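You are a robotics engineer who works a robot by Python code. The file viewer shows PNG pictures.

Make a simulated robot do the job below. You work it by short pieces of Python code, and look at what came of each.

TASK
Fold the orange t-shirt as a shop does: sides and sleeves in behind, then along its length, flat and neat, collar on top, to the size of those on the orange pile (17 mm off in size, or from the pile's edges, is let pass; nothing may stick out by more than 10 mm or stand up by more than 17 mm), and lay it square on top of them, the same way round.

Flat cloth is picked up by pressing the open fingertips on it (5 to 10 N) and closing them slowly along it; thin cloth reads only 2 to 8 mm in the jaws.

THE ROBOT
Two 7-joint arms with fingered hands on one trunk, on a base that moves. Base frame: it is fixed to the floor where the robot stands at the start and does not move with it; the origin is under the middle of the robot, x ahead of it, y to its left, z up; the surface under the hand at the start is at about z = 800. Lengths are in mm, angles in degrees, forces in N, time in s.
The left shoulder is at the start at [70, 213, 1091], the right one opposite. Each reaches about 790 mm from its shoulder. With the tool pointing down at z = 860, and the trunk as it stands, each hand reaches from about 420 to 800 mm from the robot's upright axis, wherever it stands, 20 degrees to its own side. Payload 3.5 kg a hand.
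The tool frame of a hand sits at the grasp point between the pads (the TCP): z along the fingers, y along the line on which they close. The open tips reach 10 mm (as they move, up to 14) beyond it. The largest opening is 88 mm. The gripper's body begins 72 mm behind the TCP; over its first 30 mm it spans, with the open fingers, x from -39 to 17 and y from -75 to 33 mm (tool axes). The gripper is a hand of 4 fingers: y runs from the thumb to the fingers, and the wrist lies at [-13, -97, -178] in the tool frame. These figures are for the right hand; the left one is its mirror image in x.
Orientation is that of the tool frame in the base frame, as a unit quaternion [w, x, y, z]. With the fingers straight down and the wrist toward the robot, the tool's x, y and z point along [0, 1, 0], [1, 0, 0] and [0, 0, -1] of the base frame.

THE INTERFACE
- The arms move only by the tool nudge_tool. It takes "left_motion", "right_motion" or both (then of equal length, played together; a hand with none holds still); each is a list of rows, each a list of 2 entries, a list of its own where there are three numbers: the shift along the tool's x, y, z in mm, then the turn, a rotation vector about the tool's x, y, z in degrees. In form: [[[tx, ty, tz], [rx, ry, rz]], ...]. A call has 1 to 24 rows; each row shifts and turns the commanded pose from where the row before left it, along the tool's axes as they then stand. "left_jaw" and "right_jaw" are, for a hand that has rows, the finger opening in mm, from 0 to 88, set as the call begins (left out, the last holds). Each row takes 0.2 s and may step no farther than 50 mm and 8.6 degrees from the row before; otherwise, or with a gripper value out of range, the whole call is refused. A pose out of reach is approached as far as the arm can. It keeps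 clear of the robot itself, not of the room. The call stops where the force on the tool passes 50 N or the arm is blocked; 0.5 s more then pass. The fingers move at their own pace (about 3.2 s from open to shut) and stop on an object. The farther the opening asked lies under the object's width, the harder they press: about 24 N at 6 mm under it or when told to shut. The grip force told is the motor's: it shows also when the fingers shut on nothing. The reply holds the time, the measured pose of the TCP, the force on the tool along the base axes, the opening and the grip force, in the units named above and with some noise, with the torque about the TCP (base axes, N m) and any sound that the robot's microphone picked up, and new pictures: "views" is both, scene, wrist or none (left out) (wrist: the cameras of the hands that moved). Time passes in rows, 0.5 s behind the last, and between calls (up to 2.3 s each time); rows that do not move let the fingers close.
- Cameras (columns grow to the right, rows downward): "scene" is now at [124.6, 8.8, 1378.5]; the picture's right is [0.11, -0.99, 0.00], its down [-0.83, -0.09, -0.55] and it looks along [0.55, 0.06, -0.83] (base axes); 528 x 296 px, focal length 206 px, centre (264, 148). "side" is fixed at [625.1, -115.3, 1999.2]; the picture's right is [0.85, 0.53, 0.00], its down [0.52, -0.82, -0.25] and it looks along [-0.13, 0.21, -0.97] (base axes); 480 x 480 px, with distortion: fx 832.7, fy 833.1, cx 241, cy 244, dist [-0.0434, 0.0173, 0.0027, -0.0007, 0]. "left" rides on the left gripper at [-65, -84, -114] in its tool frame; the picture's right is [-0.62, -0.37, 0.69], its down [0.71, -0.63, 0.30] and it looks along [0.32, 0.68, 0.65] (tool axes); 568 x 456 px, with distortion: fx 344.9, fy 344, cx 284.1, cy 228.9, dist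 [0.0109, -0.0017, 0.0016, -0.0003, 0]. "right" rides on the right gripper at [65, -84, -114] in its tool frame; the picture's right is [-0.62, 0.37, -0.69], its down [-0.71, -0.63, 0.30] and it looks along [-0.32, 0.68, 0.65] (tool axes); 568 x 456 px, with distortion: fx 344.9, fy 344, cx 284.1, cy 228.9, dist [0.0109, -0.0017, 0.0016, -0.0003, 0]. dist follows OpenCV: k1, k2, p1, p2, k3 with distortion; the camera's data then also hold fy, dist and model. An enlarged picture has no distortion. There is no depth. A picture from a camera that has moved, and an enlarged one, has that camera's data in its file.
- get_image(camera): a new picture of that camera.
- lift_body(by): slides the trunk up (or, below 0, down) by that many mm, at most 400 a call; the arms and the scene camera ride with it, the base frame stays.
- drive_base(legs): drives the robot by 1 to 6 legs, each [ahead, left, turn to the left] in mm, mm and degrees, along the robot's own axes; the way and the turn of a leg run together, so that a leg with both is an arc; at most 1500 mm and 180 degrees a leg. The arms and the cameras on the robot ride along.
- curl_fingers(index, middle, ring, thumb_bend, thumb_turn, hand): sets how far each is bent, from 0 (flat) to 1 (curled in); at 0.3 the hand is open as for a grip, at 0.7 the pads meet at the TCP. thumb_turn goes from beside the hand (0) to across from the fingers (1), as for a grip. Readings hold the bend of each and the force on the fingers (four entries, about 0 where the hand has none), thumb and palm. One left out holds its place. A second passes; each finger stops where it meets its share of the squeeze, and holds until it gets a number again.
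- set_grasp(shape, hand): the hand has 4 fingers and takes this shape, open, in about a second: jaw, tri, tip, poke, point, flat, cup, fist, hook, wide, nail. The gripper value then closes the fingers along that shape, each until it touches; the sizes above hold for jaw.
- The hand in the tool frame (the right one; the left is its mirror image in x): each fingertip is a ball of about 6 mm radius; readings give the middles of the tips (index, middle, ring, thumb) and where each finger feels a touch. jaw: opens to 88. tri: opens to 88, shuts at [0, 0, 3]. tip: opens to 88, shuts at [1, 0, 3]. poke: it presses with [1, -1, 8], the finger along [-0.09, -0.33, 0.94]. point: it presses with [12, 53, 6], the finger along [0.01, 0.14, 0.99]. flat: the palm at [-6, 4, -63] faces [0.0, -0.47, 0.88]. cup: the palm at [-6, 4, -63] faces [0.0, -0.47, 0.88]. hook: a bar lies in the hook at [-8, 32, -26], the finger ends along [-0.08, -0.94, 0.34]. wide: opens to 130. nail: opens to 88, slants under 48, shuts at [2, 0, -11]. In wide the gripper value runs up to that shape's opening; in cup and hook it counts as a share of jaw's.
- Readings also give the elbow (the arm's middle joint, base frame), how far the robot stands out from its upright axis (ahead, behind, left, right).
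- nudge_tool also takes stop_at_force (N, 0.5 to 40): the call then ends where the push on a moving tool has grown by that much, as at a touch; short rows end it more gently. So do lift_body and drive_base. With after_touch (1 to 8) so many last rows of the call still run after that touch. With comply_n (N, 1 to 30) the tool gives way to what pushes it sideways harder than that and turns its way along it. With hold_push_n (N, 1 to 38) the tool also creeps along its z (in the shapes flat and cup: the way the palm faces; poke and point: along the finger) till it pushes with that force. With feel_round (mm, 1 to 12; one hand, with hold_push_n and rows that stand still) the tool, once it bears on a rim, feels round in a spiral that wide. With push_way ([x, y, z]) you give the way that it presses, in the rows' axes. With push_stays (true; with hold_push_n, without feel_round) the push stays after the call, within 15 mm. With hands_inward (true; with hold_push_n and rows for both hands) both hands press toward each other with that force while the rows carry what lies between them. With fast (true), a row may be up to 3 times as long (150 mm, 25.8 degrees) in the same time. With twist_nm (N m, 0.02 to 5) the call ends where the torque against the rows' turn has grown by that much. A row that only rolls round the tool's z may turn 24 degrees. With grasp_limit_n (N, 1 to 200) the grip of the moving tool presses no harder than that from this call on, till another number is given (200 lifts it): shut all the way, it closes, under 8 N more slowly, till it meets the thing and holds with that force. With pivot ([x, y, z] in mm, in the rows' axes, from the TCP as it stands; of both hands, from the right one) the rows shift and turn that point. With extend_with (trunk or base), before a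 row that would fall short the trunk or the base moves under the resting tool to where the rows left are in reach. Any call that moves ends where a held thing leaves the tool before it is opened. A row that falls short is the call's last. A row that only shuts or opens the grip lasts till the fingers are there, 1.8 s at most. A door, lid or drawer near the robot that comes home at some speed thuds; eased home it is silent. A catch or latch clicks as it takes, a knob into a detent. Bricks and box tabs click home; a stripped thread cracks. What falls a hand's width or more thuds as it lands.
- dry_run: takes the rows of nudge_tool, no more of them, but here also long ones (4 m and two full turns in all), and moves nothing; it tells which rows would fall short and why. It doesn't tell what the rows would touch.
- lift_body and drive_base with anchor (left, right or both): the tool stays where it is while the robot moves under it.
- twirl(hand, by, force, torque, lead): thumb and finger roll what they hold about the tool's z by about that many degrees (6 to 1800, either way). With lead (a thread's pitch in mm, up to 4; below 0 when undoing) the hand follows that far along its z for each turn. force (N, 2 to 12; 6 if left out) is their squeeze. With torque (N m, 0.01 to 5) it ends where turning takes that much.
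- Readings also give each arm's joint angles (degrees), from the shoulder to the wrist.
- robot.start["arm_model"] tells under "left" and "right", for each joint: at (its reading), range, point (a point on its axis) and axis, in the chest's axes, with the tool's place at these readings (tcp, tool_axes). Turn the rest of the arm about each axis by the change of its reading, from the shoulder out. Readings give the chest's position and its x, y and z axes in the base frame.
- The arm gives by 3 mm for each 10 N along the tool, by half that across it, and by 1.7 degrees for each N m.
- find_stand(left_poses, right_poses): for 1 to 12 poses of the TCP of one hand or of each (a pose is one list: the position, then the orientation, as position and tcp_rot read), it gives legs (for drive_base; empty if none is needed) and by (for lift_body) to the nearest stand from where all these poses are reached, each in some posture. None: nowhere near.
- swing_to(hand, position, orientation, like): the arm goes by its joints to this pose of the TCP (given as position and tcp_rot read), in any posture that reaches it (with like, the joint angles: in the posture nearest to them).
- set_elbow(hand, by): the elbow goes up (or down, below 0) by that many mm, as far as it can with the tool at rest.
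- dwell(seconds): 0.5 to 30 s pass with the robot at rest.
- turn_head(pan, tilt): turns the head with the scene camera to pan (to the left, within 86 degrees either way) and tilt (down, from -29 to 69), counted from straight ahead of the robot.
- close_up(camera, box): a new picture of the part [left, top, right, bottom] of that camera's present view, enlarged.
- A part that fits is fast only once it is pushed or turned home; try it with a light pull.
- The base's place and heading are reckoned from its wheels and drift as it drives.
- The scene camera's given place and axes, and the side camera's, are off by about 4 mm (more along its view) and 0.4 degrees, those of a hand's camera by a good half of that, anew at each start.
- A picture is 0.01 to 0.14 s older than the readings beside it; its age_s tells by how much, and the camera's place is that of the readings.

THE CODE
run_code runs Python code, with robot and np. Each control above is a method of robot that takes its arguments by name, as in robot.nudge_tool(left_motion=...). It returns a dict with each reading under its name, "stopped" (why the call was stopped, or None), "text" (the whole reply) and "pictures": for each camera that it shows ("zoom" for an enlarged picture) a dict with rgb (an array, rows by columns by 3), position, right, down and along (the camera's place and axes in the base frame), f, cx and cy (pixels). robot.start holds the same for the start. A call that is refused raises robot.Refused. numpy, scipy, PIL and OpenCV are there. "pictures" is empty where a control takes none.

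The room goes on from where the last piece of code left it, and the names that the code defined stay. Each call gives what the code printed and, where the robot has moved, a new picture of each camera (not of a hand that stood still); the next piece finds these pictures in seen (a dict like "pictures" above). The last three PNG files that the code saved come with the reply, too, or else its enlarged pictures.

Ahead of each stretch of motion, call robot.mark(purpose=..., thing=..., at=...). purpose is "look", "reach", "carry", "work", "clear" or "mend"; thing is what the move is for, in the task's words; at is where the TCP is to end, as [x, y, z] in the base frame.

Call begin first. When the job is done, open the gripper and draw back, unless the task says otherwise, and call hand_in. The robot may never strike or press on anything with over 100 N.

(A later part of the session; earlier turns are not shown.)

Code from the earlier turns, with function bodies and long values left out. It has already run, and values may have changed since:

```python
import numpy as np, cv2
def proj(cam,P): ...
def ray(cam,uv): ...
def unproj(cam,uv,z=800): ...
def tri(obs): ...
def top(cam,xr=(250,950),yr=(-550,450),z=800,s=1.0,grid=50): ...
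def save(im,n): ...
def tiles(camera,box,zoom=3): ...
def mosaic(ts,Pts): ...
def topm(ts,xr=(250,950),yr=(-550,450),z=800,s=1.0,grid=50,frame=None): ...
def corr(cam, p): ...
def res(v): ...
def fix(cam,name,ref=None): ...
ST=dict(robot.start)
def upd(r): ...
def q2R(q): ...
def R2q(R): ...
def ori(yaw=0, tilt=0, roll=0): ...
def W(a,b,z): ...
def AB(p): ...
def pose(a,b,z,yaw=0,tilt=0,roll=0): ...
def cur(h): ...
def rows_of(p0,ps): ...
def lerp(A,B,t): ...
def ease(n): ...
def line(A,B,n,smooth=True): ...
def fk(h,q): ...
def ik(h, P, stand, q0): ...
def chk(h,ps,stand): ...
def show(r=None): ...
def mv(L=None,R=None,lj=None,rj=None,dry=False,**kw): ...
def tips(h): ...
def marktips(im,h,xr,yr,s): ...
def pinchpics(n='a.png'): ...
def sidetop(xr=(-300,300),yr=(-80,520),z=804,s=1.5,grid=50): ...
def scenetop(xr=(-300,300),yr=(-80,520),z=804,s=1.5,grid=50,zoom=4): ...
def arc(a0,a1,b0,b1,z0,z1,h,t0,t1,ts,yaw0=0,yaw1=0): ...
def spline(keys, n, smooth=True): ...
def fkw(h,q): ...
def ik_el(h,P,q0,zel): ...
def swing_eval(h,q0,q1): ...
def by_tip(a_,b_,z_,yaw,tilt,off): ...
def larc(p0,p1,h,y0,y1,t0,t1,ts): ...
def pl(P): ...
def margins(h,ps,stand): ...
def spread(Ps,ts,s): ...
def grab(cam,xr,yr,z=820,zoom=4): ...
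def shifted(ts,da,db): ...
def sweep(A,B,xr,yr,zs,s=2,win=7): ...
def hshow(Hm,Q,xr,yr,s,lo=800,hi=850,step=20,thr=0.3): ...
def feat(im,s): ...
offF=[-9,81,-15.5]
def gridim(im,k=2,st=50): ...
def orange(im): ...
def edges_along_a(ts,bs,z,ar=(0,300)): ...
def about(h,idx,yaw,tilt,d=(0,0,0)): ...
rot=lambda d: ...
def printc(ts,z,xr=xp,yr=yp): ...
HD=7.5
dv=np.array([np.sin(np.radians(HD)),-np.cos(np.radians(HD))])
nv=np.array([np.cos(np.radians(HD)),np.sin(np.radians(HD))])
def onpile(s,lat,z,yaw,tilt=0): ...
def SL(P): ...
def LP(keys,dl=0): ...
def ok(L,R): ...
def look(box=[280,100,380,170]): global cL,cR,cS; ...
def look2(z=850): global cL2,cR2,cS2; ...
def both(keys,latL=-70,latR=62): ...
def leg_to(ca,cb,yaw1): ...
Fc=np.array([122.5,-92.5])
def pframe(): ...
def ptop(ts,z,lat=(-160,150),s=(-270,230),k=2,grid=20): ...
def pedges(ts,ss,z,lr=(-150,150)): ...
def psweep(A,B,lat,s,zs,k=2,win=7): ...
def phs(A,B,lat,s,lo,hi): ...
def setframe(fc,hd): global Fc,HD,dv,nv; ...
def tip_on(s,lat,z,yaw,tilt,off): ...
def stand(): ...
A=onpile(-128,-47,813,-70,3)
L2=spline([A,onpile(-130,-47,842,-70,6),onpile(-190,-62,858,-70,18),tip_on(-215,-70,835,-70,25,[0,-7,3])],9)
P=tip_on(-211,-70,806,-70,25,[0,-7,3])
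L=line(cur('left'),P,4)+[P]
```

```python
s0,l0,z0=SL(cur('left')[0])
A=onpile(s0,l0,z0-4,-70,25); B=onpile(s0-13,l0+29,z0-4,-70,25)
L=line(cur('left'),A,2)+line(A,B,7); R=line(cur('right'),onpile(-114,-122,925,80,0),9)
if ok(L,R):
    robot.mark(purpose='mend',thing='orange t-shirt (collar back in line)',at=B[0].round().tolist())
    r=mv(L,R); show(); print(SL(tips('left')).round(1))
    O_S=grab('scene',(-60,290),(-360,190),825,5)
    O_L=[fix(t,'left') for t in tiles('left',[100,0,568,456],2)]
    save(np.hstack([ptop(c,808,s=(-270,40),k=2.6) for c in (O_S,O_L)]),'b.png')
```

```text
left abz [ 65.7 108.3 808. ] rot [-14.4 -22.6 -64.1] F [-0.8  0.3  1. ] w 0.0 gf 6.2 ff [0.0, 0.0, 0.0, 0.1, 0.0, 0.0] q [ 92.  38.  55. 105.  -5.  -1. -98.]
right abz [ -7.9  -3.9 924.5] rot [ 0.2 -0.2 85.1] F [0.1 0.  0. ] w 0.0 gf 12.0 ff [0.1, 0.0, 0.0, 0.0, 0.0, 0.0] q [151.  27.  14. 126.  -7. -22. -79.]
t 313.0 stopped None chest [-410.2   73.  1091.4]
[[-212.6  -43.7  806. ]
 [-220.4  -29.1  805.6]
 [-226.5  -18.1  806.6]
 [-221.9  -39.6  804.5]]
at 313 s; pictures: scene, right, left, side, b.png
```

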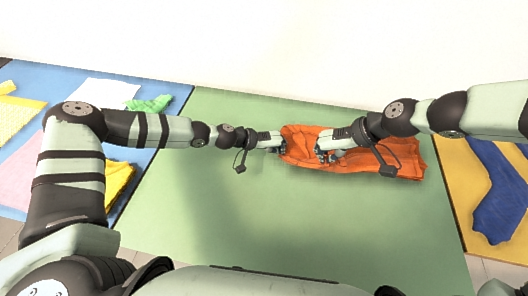

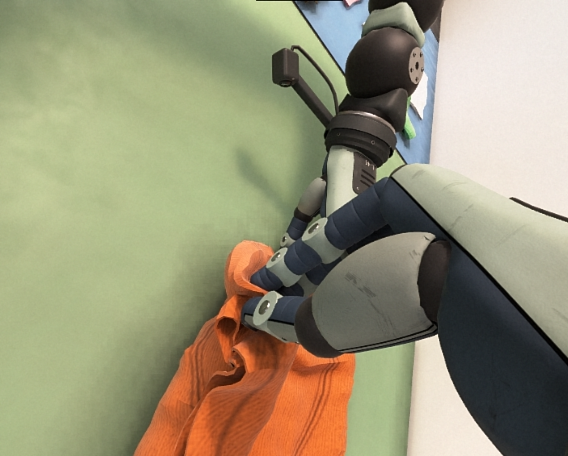

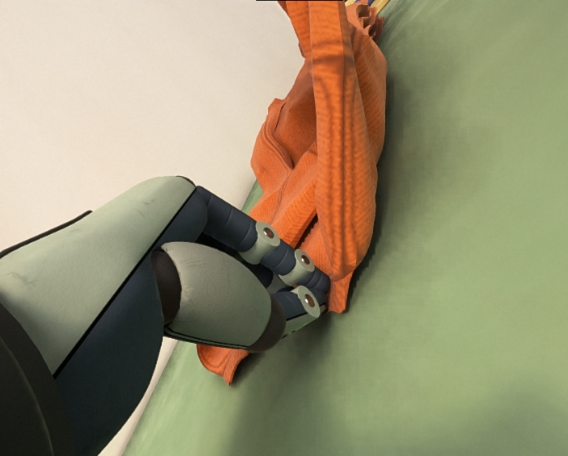

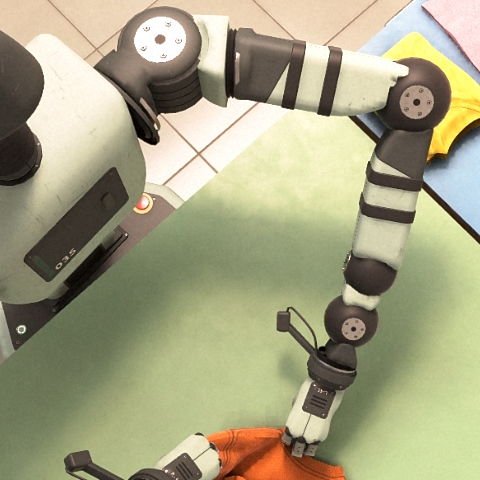

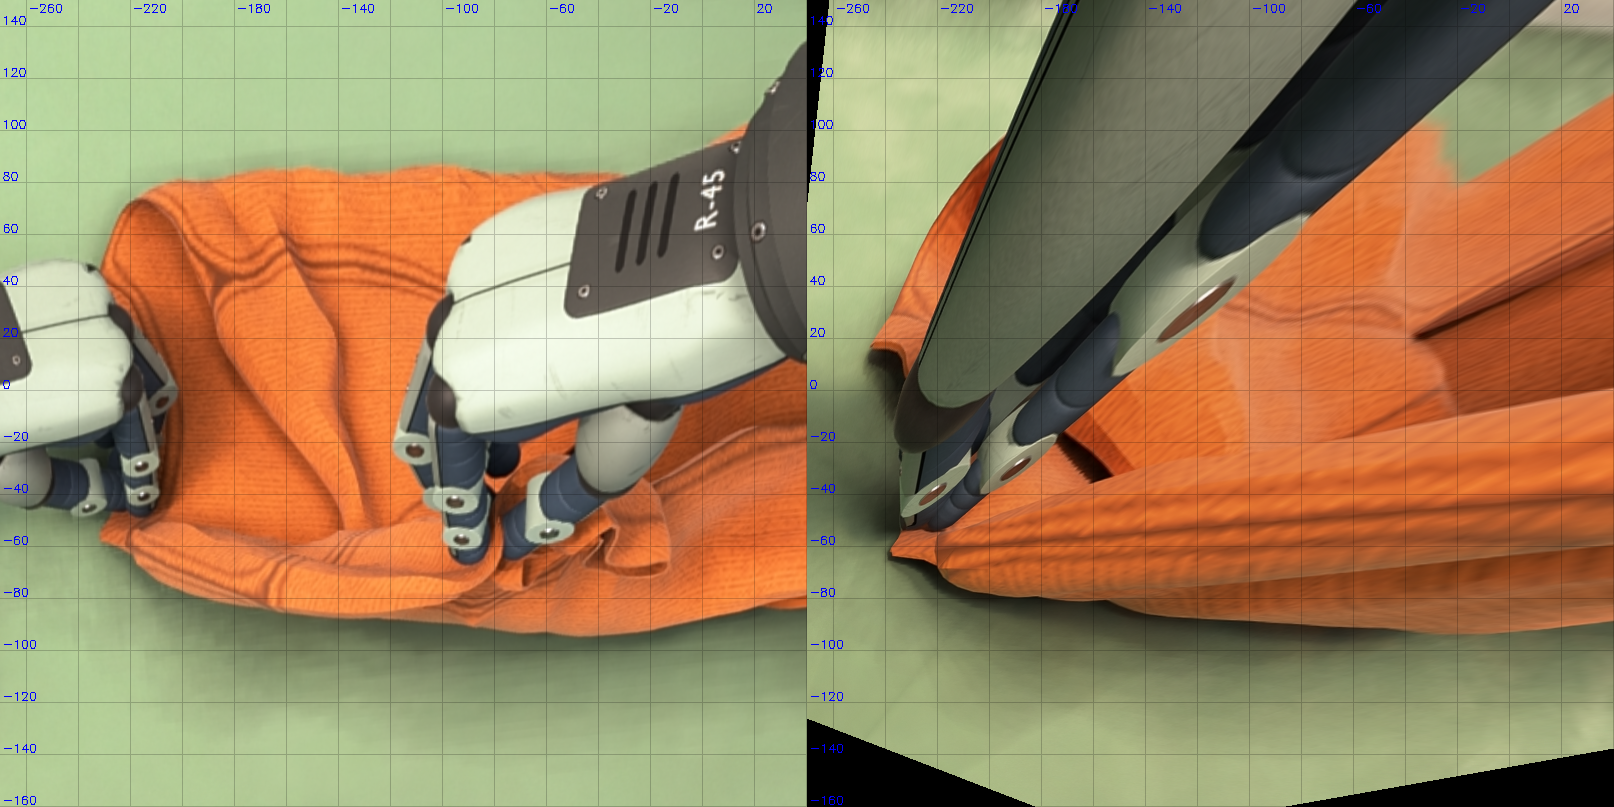

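```python
zz=robot.close_up(camera='scene',box=[270,118,350,180])['pictures']['zoom']['rgb']; save(cv2.resize(zz,None,fx=2,fy=2,interpolation=cv2.INTER_CUBIC),'z.png')
a=robot.close_up(camera='left',box=[170,80,420,400])['pictures']['zoom']['rgb']; save(cv2.resize(a,None,fx=2,fy=2,interpolation=cv2.INTER_CUBIC),'a.png')
a=robot.close_up(camera='side',box=[190,400,370,480])['pictures']['zoom']['rgb']; save(cv2.resize(a,None,fx=2,fy=2,interpolation=cv2.INTER_CUBIC),'b.png')
```

```text
at 313 s; pictures: z.png, a.png, b.png
```

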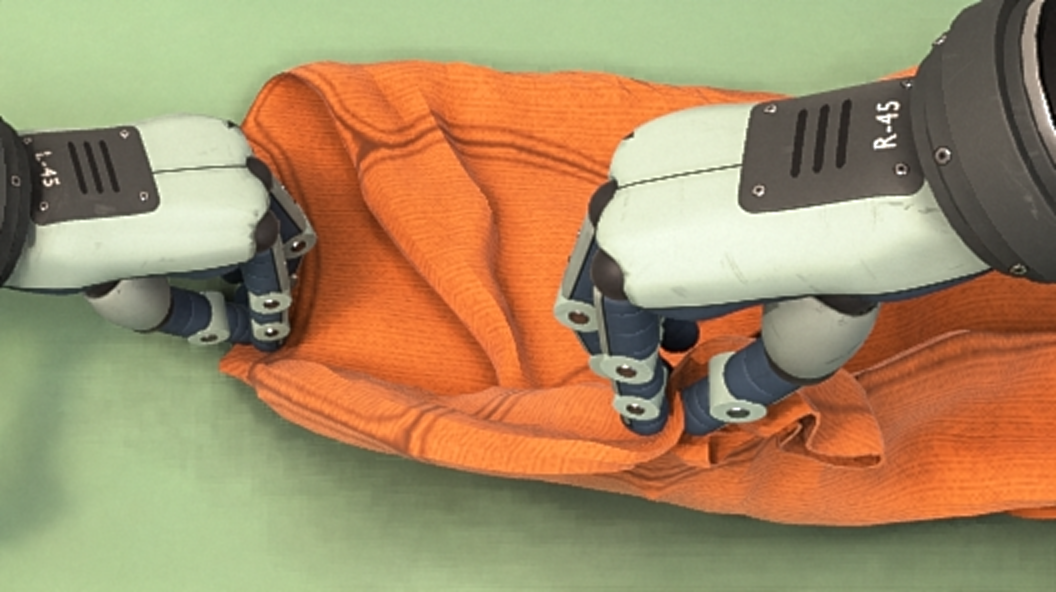

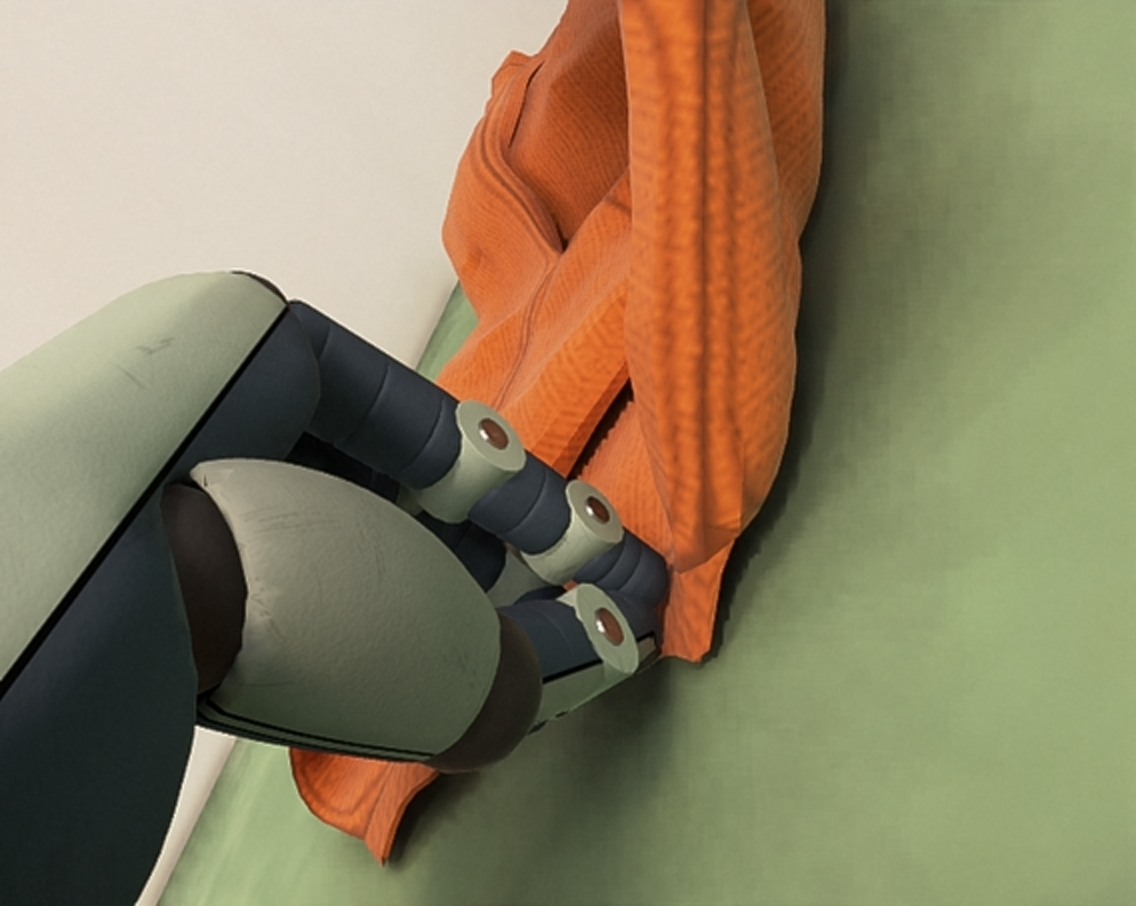

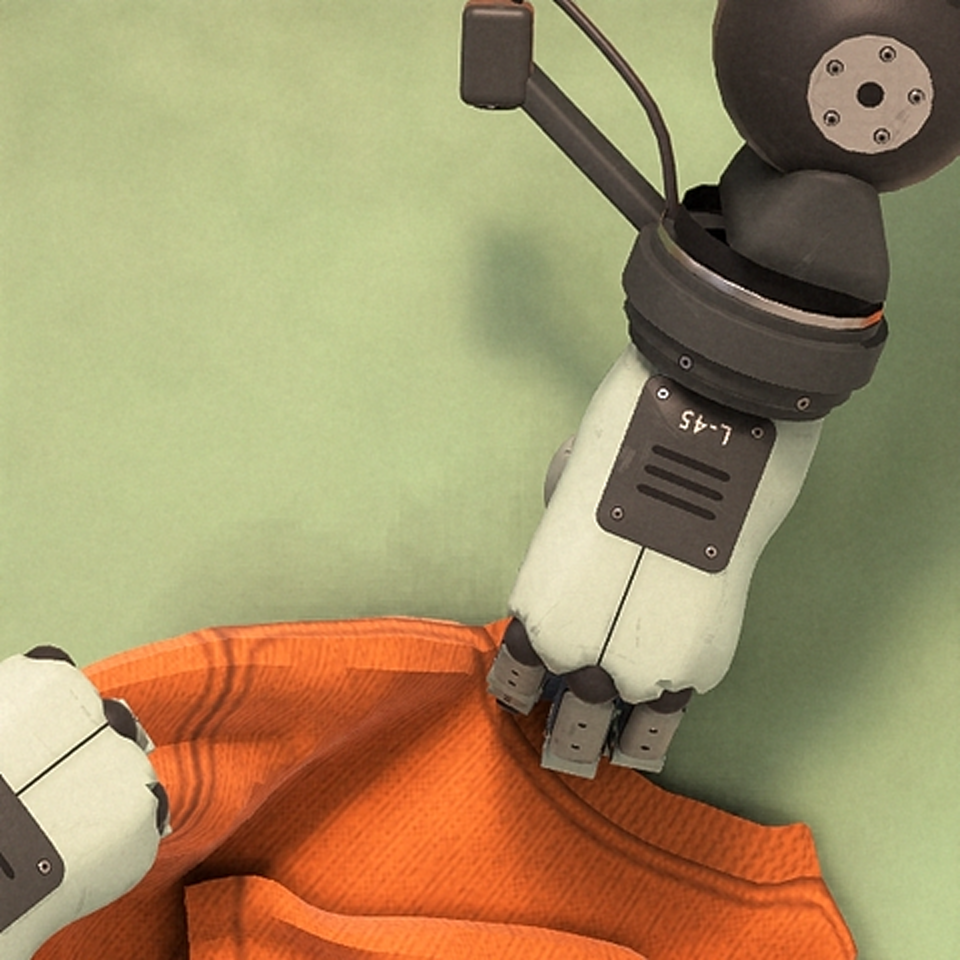

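```python
def onp(s,lat,z,yaw,tilt=0,roll=0):
    p=Fc+s*dv+lat*nv; return pose(p[0],p[1],z,yaw+HD,tilt,roll)
s0,l0,z0=SL(cur('left')[0]); A=onpile(s0,l0-3,z0-2,-70,25)
R=spline([cur('right'),onp(-119,-70,924,82,0,4),onp(-122,-15,892,85,0,12),onp(-123,22,850,86,0,18),onp(-123,33,832,86,0,20)],14)
L=line(cur('left'),A,3)+[A]*11
if ok(L,R):
    robot.mark(purpose='mend',thing='orange t-shirt (fold the near sleeve in)',at=R[-1][0].round().tolist())
    r=mv(L,R); show()
    O_S=grab('scene',(-60,290),(-360,190),825,5)
    O_L=[fix(t,'left') for t in tiles('left',[100,0,568,456],2)]
    O_R=[fix(t,'right') for t in tiles('right',[0,0,568,456],2)]
    save(ptop(O_S,815,k=3),'a.png'); save(np.hstack([ptop(c,815,s=(-270,40),k=2.6) for c in (O_L,O_R)]),'b.png')
```

```text
left abz [ 62.6 108.6 807. ] rot [-14.  -22.4 -63.6] F [0.3 0.1 3.1] w 0.0 gf 6.3 ff [0.0, 0.1, 0.2, 0.0, 0.0, 0.0] q [ 92.  38.  55. 107.  -5.   0. -98.]
right abz [145.8  19.8 832.6] rot [15.1 16.  90.1] F [0.6 0.1 1. ] w 0.0 gf 12.2 ff [0.0, 0.0, 0.0, 0.1, 0.0, 0.1] q [102.  14.  30.  52. -14. -68. -70.]
t 316.4 stopped None chest [-409.7   73.5 1091.4]
at 316 s; pictures: scene, right, side, a.png, b.png
```

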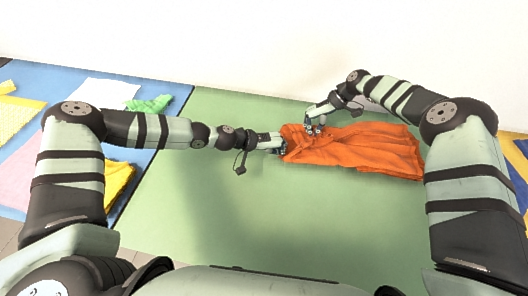

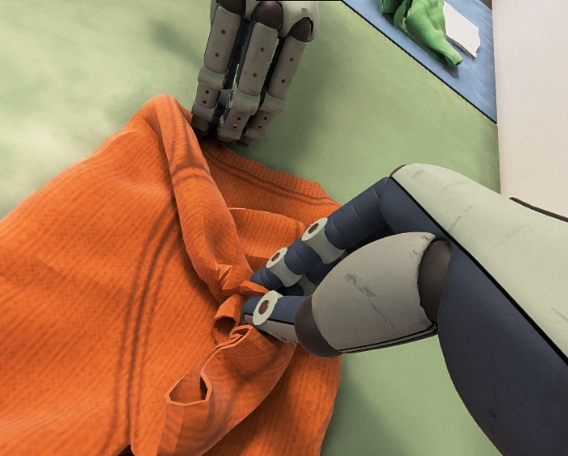

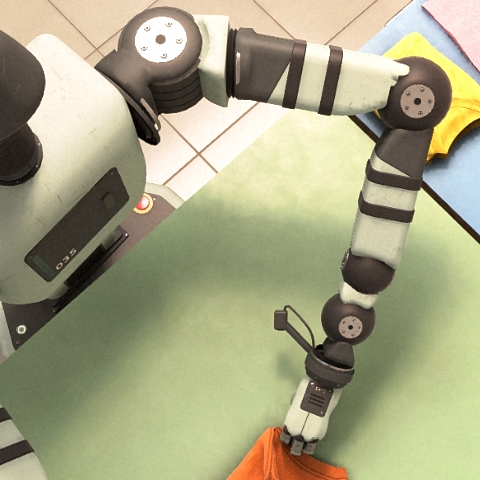

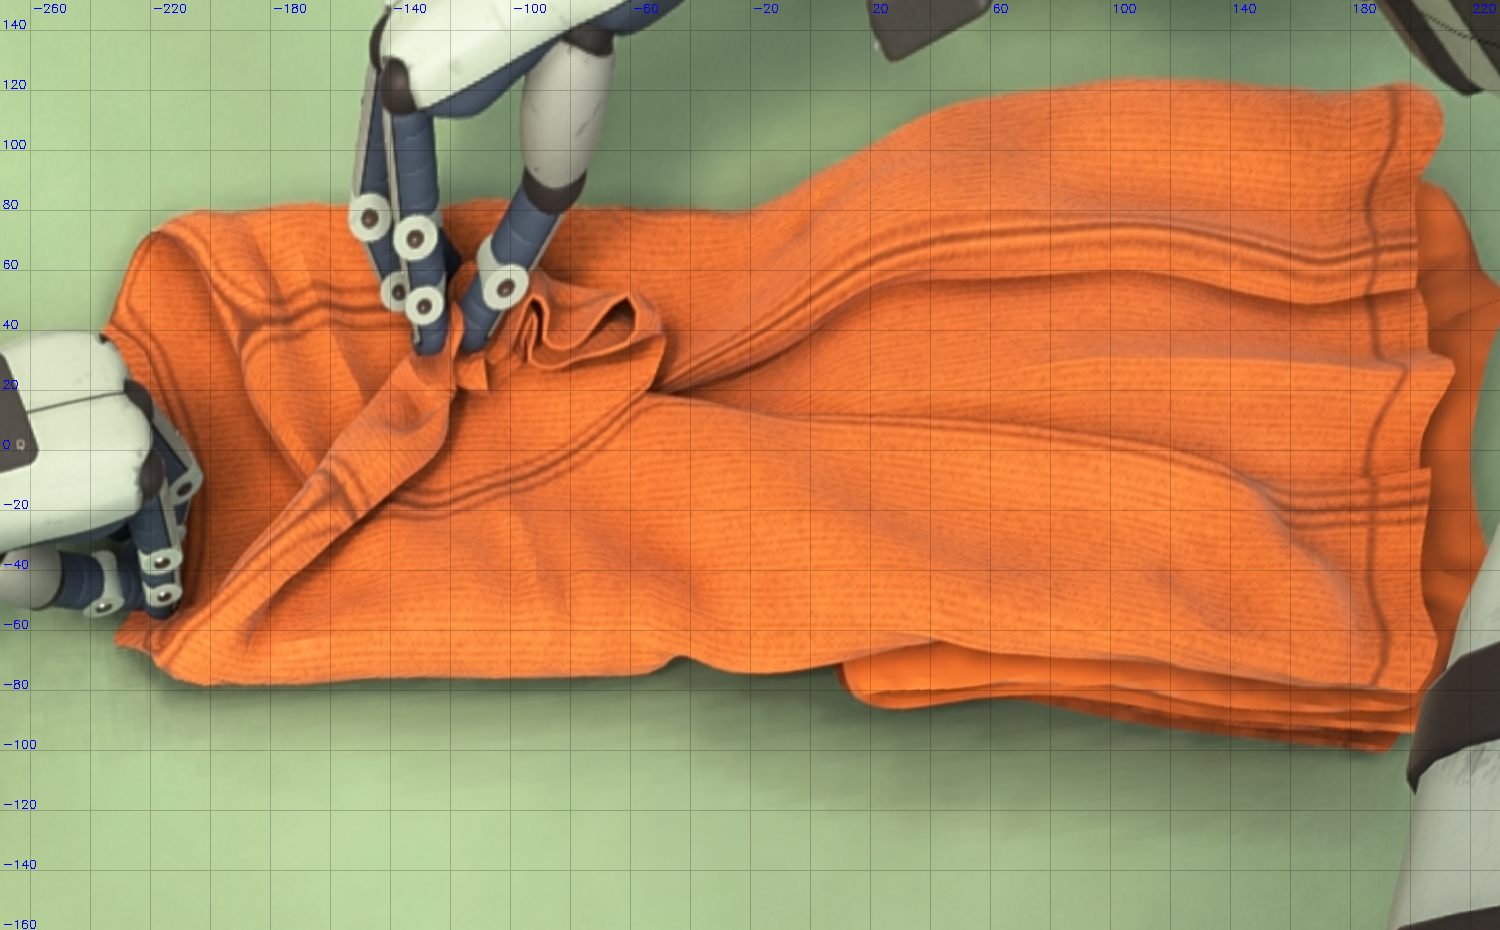

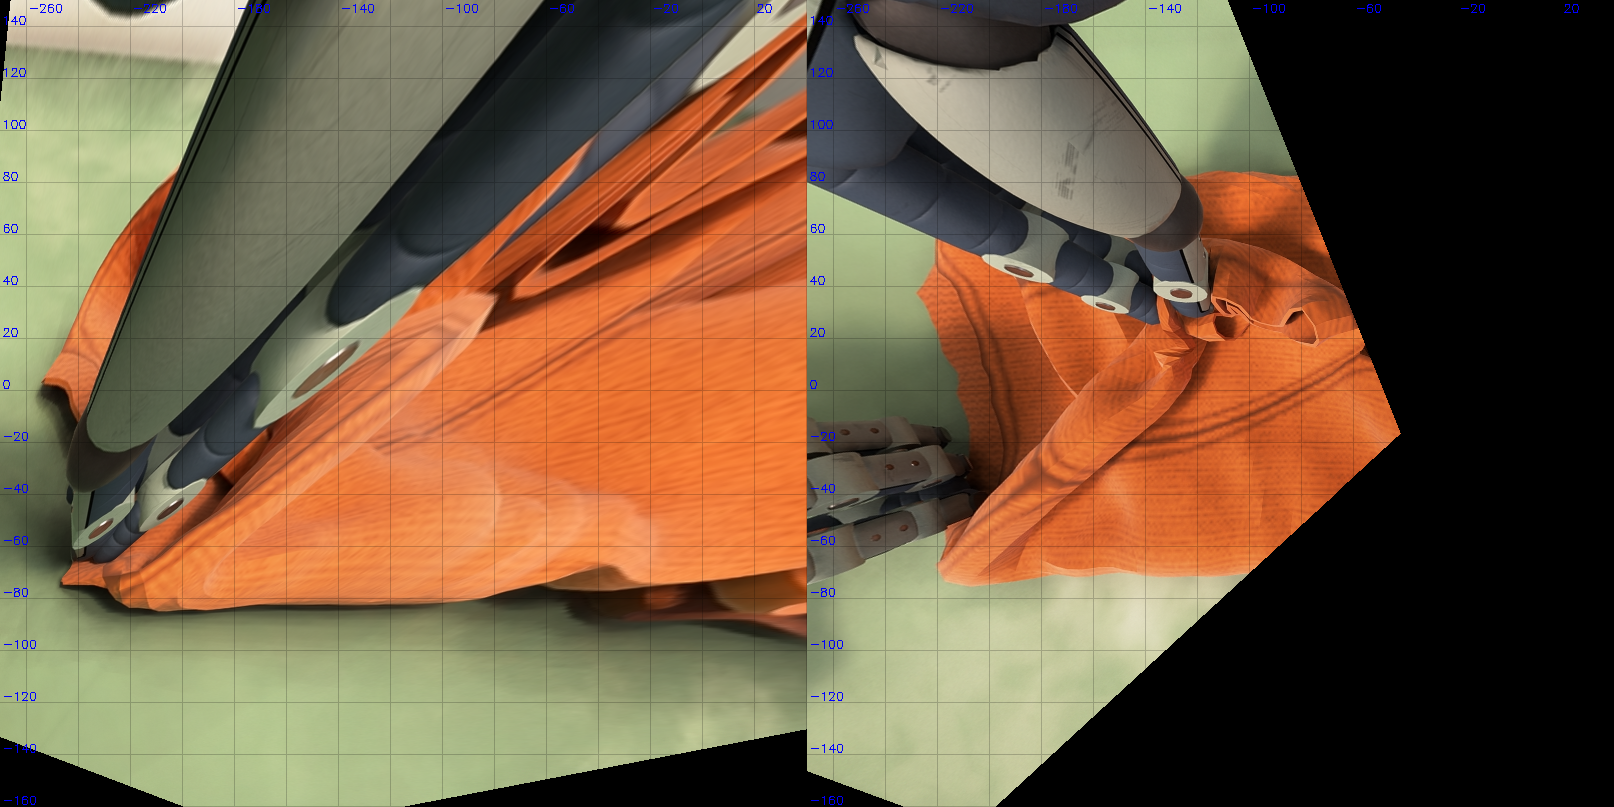

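```python
R=spline([cur('right'),onp(-121,-15,872,85,0,14),onp(-118,-72,898,84,0,5),onp(-117,-100,897,83,0,0)],9)
R2=spline([R[-1],onp(-120,-62,886,85,0,8),onp(-124,-25,856,88,0,16),onp(-126,-9,832,90,0,20)],10)
if ok(None,R+R2):
    robot.mark(purpose='mend',thing='orange t-shirt (fold the near sleeve in)',at=R2[-1][0].round().tolist())
    r=mv(None,R+R2); show()
    O_S=grab('scene',(-60,290),(-360,190),825,5)
    O_L=[fix(t,'left') for t in tiles('left',[100,0,568,456],2)]
    O_R=[fix(t,'right') for t in tiles('right',[0,0,568,456],2)]
    save(ptop(O_S,815,k=3),'a.png'); save(np.hstack([ptop(c,815,s=(-270,40),k=2.6) for c in (O_L,O_R)]),'b.png')
```

```text
left abz [ 62.4 108.5 806.6] rot [-14.1 -22.3 -63.7] F [-0.5  0.1  3.8] w 0.0 gf 5.9 ff [0.1, 0.1, 0.1, 0.0, 0.0, 0.0] q [ 92.  38.  55. 106.  -5.   0. -98.]
right abz [104.2  18.2 831.7] rot [15.3 16.5 93.7] F [0.9 0.1 0.6] w 0.0 gf 12.1 ff [0.1, 0.1, 0.0, 0.0, 0.0, 0.0] q [108.  16.  26.  68. -14. -62. -73.]
t 320.6 stopped None chest [-409.6   73.6 1091.6]
at 321 s; pictures: scene, right, side, a.png, b.png
```

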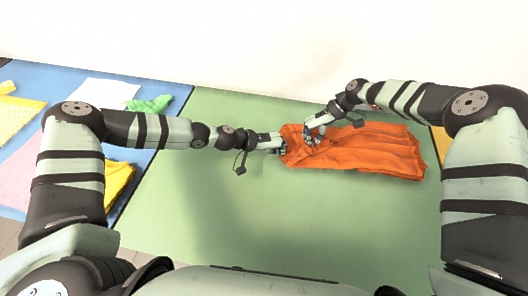

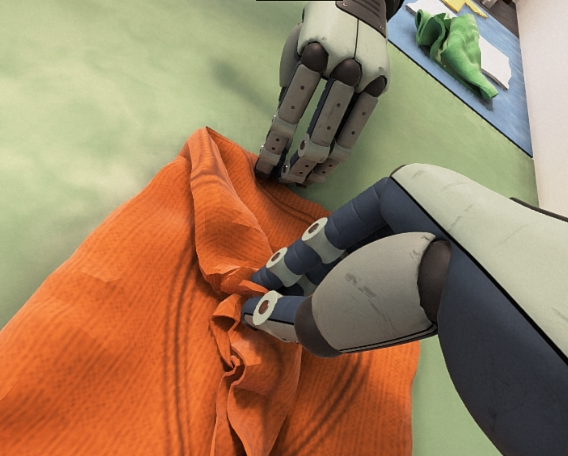

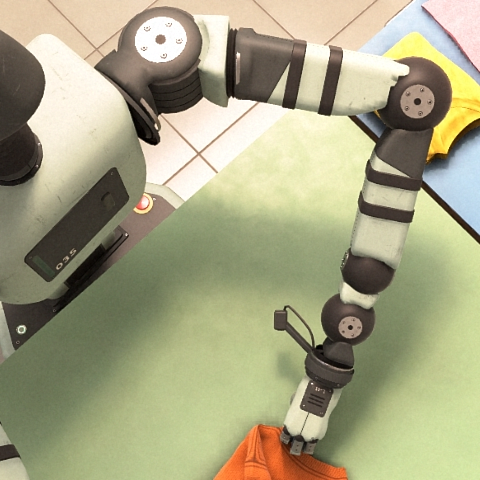

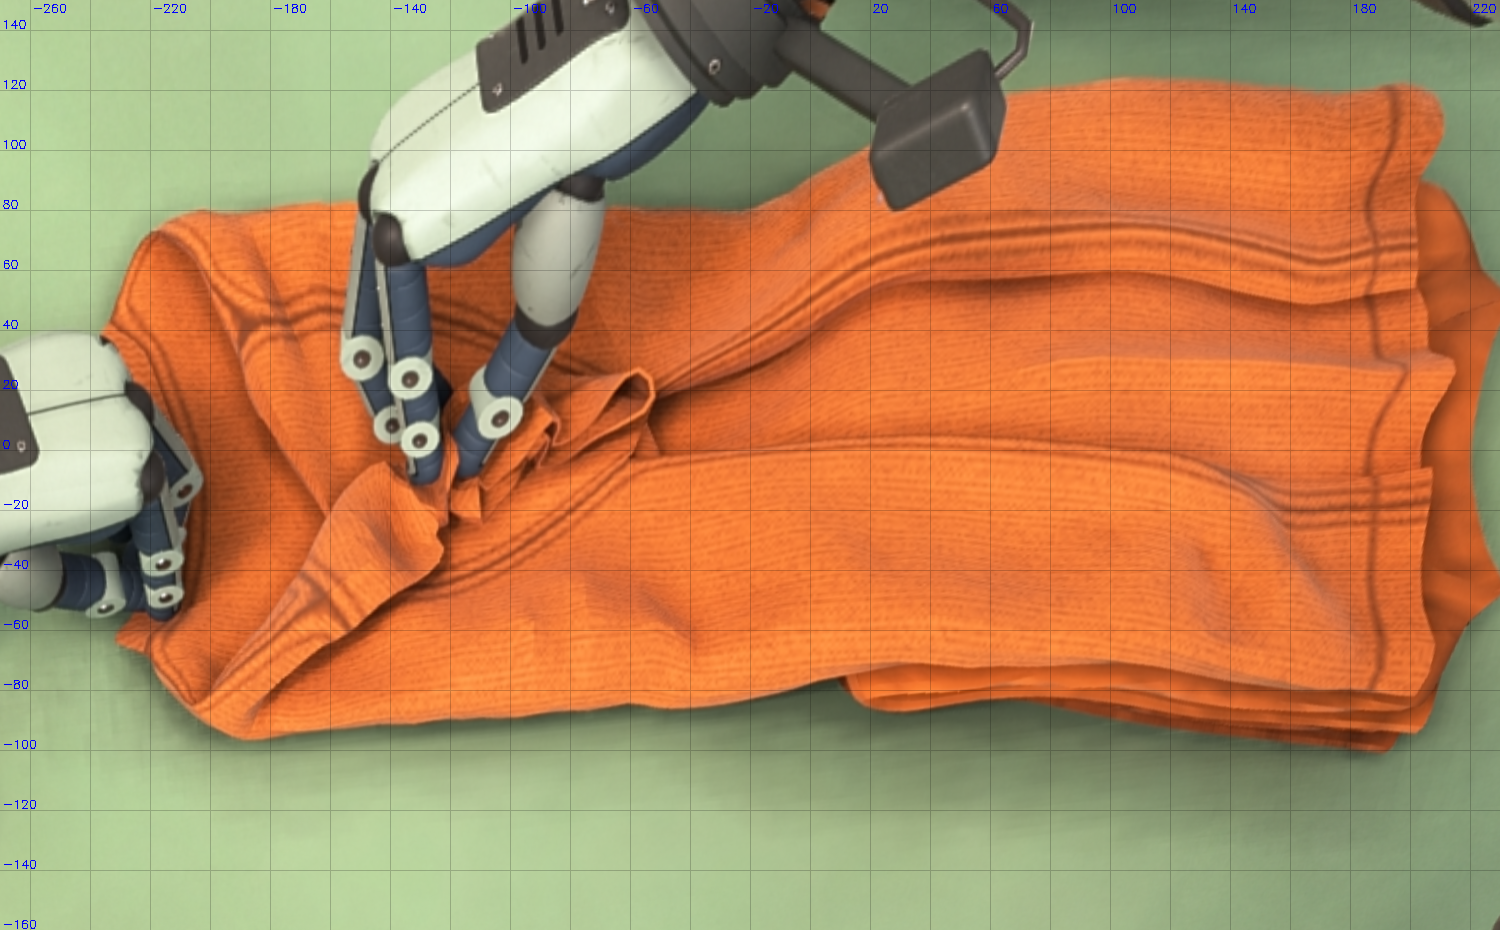

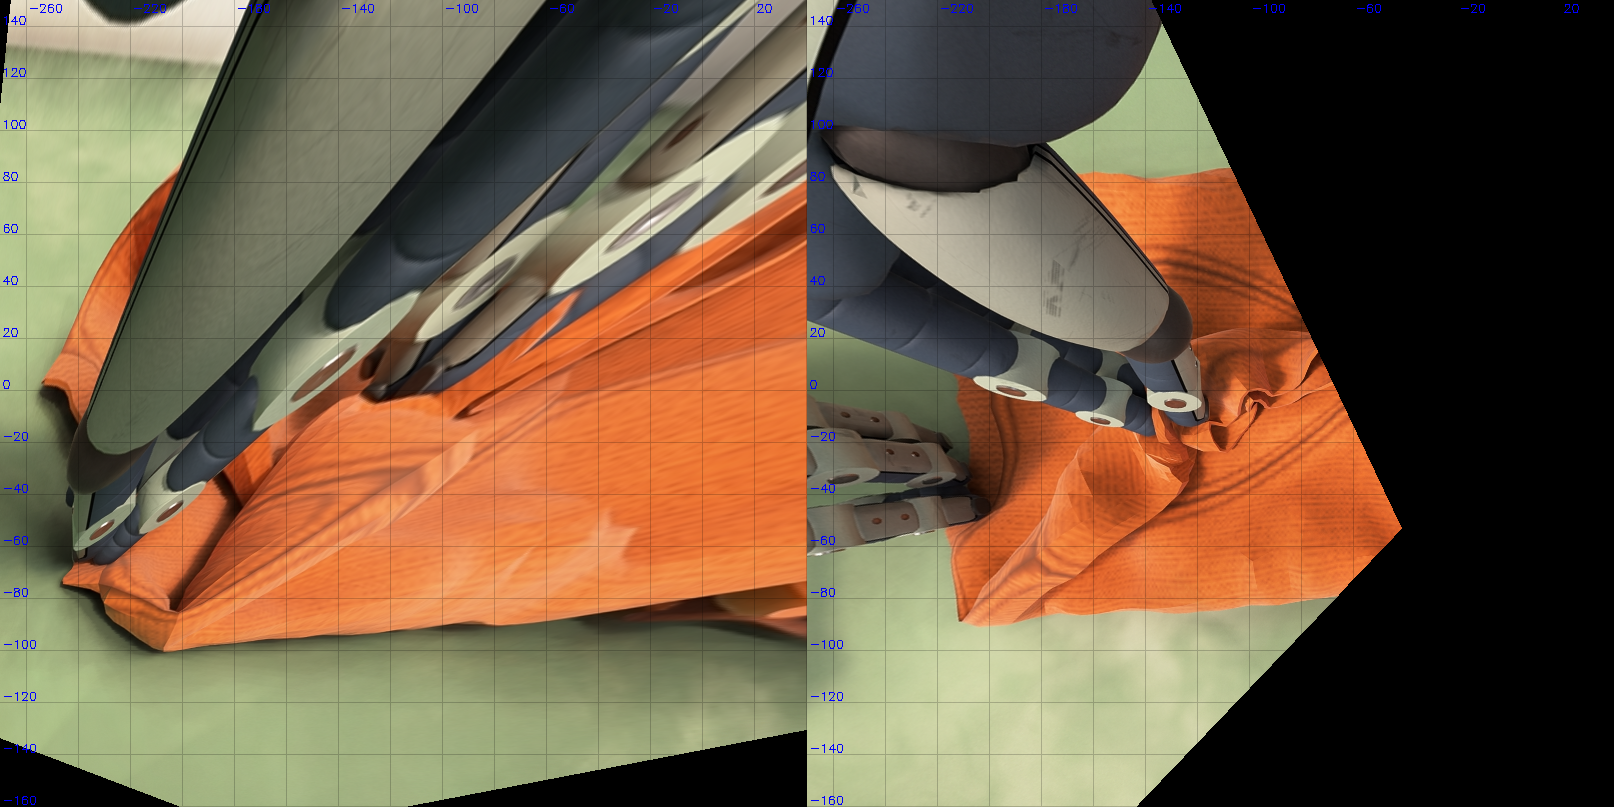

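```python
A=onp(-130,-2,830,90,0,16)
R=line(cur('right'),A,4)+[A]*3
R2=spline([A,onp(-128,2,852,88,0,12),onp(-100,-25,885,70,0,4)],7)
if ok(None,R+R2):
    robot.mark(purpose='clear',thing='orange t-shirt (near sleeve)',at=R2[-1][0].round().tolist())
    r=mv(None,R+R2,rj=40); show()
    O_S=grab('scene',(-60,290),(-360,190),825,5)
    O_R=[fix(t,'right') for t in tiles('right',[0,0,568,456],2)]
    save(ptop(O_S,815,k=3),'a.png'); save(np.hstack([ptop(c,820,s=(-270,40),k=2.6) for c in (O_S,O_R)]),'b.png')
```

```text
left abz [ 62.1 108.3 806.3] rot [-14.1 -22.3 -63.7] F [-0.9  0.4  3.2] w 0.0 gf 6.0 ff [0.0, 0.0, 0.1, 0.0, 0.0, 0.0] q [ 92.  38.  55. 106.  -5.   0. -98.]
right abz [ 90.1  -8.1 885.4] rot [ 3.4  2.5 75.1] F [0.3 0.2 0.1] w 39.2 gf 0.0 ff [0.0, 0.0, 0.0, 0.0, 0.0, 0.0] q [134.  24.  17. 102.  -9. -27. -71.]
t 323.9 stopped None chest [-410.5   73.2 1091.6]
at 324 s; pictures: scene, right, side, a.png, b.png
```

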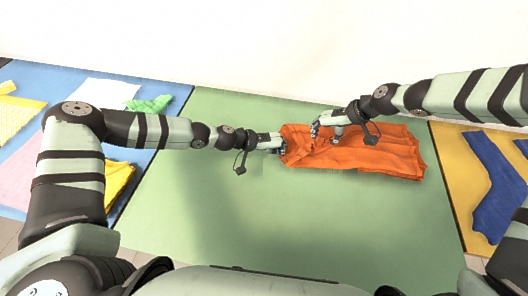

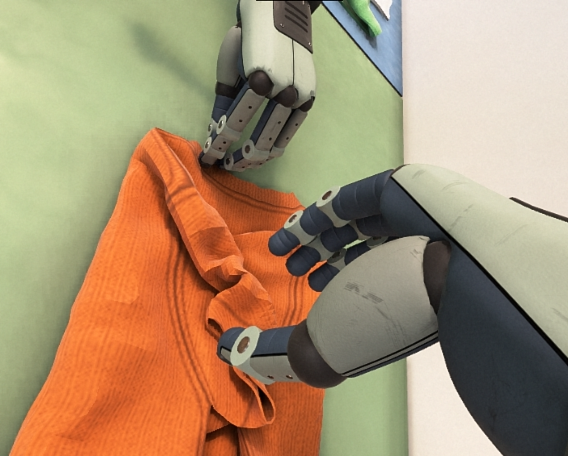

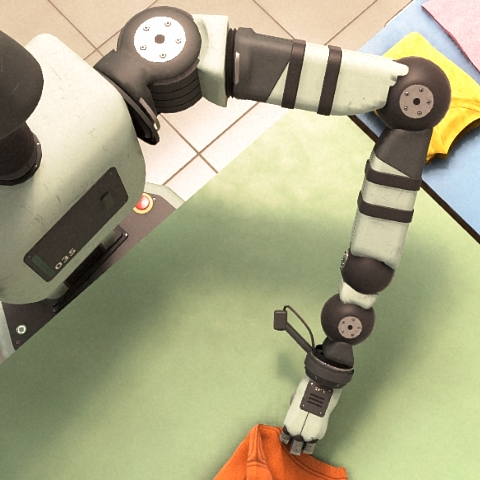

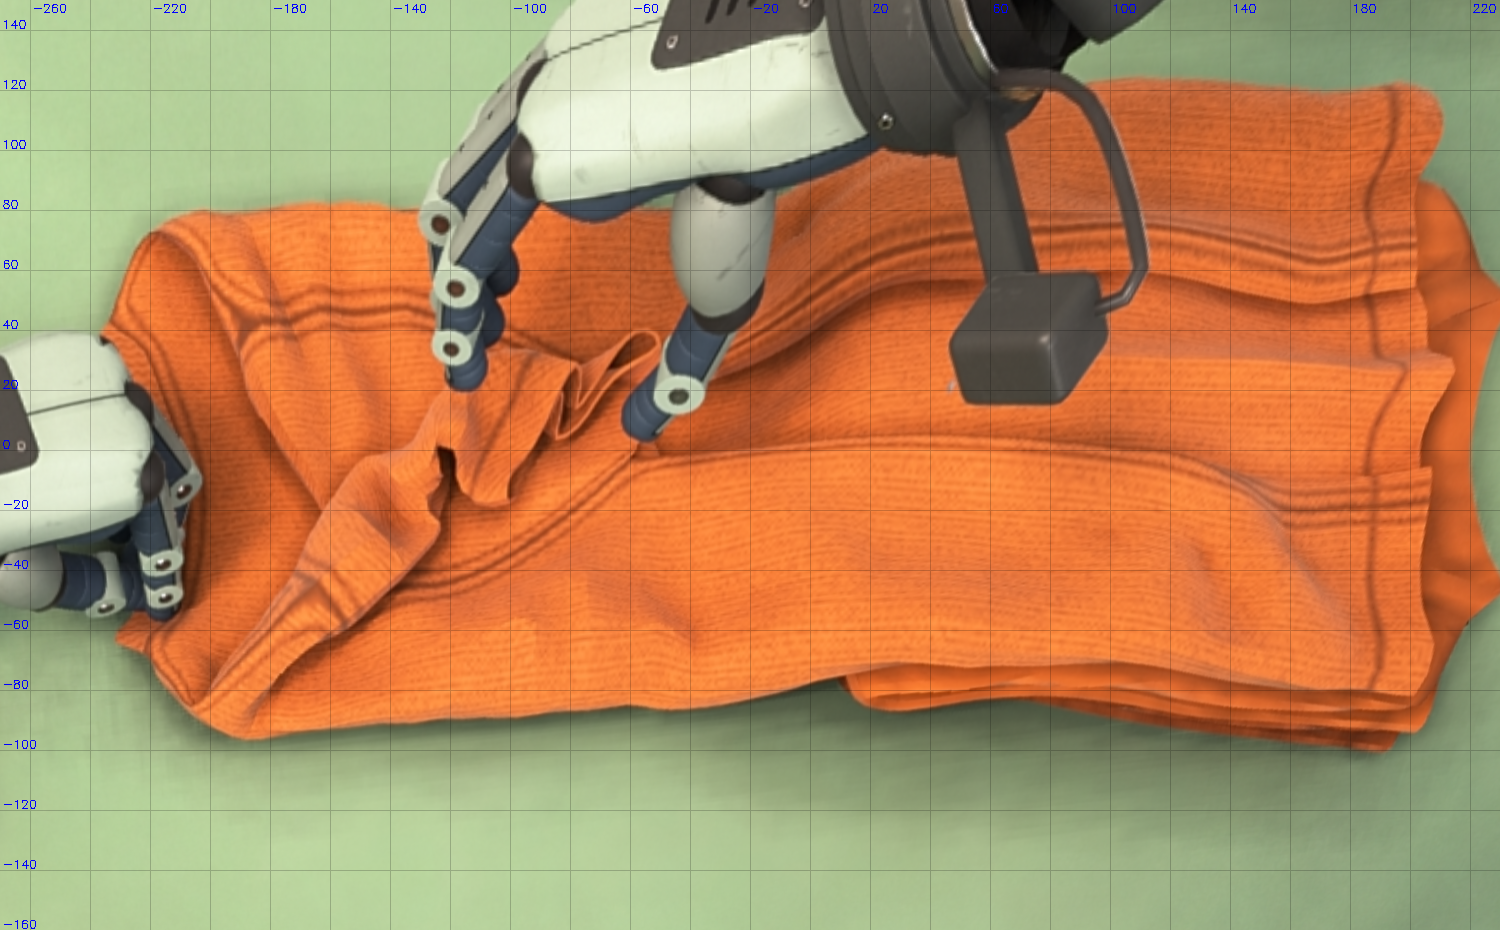

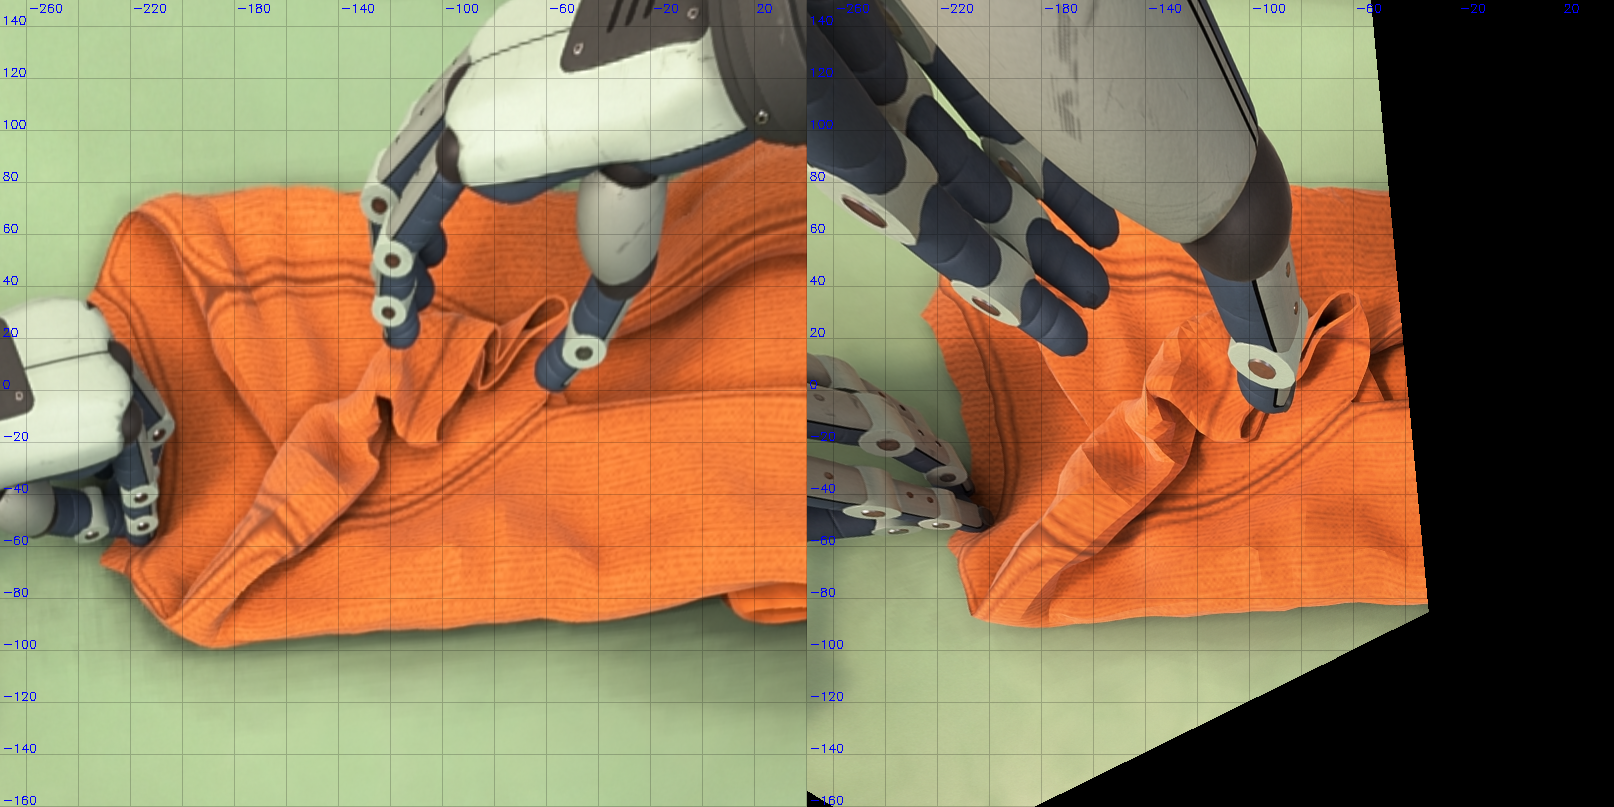

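```python
K=[tip_on(-88,-52,865,32,0,offF),tip_on(-90,-50,828,30,0,offF)]
K2=[tip_on(-108,-20,827,30,0,offF),tip_on(-121,4,838,30,0,offF),tip_on(-136,32,838,30,2,offF),tip_on(-150,58,826,30,4,offF)]
print(margins('right',K+K2,stand()))
R=spline([cur('right')]+K,9); R2=spline([R[-1]]+K2,13)
if ok(None,R+R2):
    robot.mark(purpose='mend',thing='orange t-shirt (smooth the near sleeve)',at=R2[-1][0].round().tolist())
    upd(robot.set_grasp(shape='flat',hand='right')); print(np.round(ST['right_fingertips'],1).tolist())
    r=mv(None,R); show(); print(SL(tips('right')).round(1))
    zz=robot.close_up(camera='scene',box=[270,112,370,182])['pictures']['zoom']['rgb']; save(cv2.resize(zz,None,fx=2,fy=2,interpolation=cv2.INTER_CUBIC),'z.png')
```

```text
['0/j2:28/el139', '0/j2:27/el137', '0/j2:22/el131', '0/j2:19/el127', '0/j2:17/el121', '0/j2:15/el114']
[[9.7, 78.2, -17.0], [-9.4, 82.5, -10.3], [-27.1, 78.6, -16.3], [39.1, 44.1, -38.7]]
left abz [ 62.2 108.1 806.2] rot [-14.  -22.2 -63.7] F [-0.4  0.4  2.6] w 0.0 gf 6.5 ff [0.0, 0.0, 0.0, 0.0, 0.0, 0.1] q [ 92.  38.  55. 106.  -5.   0. -98.]
right abz [ -5.1 -59.7 811.9] rot [ 0.2  0.4 34.9] F [-0.2  0.   0. ] w 0.0 gf 0.0 ff [0.0, 0.0, 0.0, 0.1, 0.0, 0.0] q [135.  30.   9. 138.  -0.  29. -52.]
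t 327.0 stopped None chest [-410.4   73.  1090.9]
[[-105.4  -60.1  828.9]
 [ -93.9  -42.3  827. ]
 [ -75.5  -39.4  831.5]
 [-109.9  -99.9  852.5]]
at 327 s; pictures: scene, right, side, z.png
```

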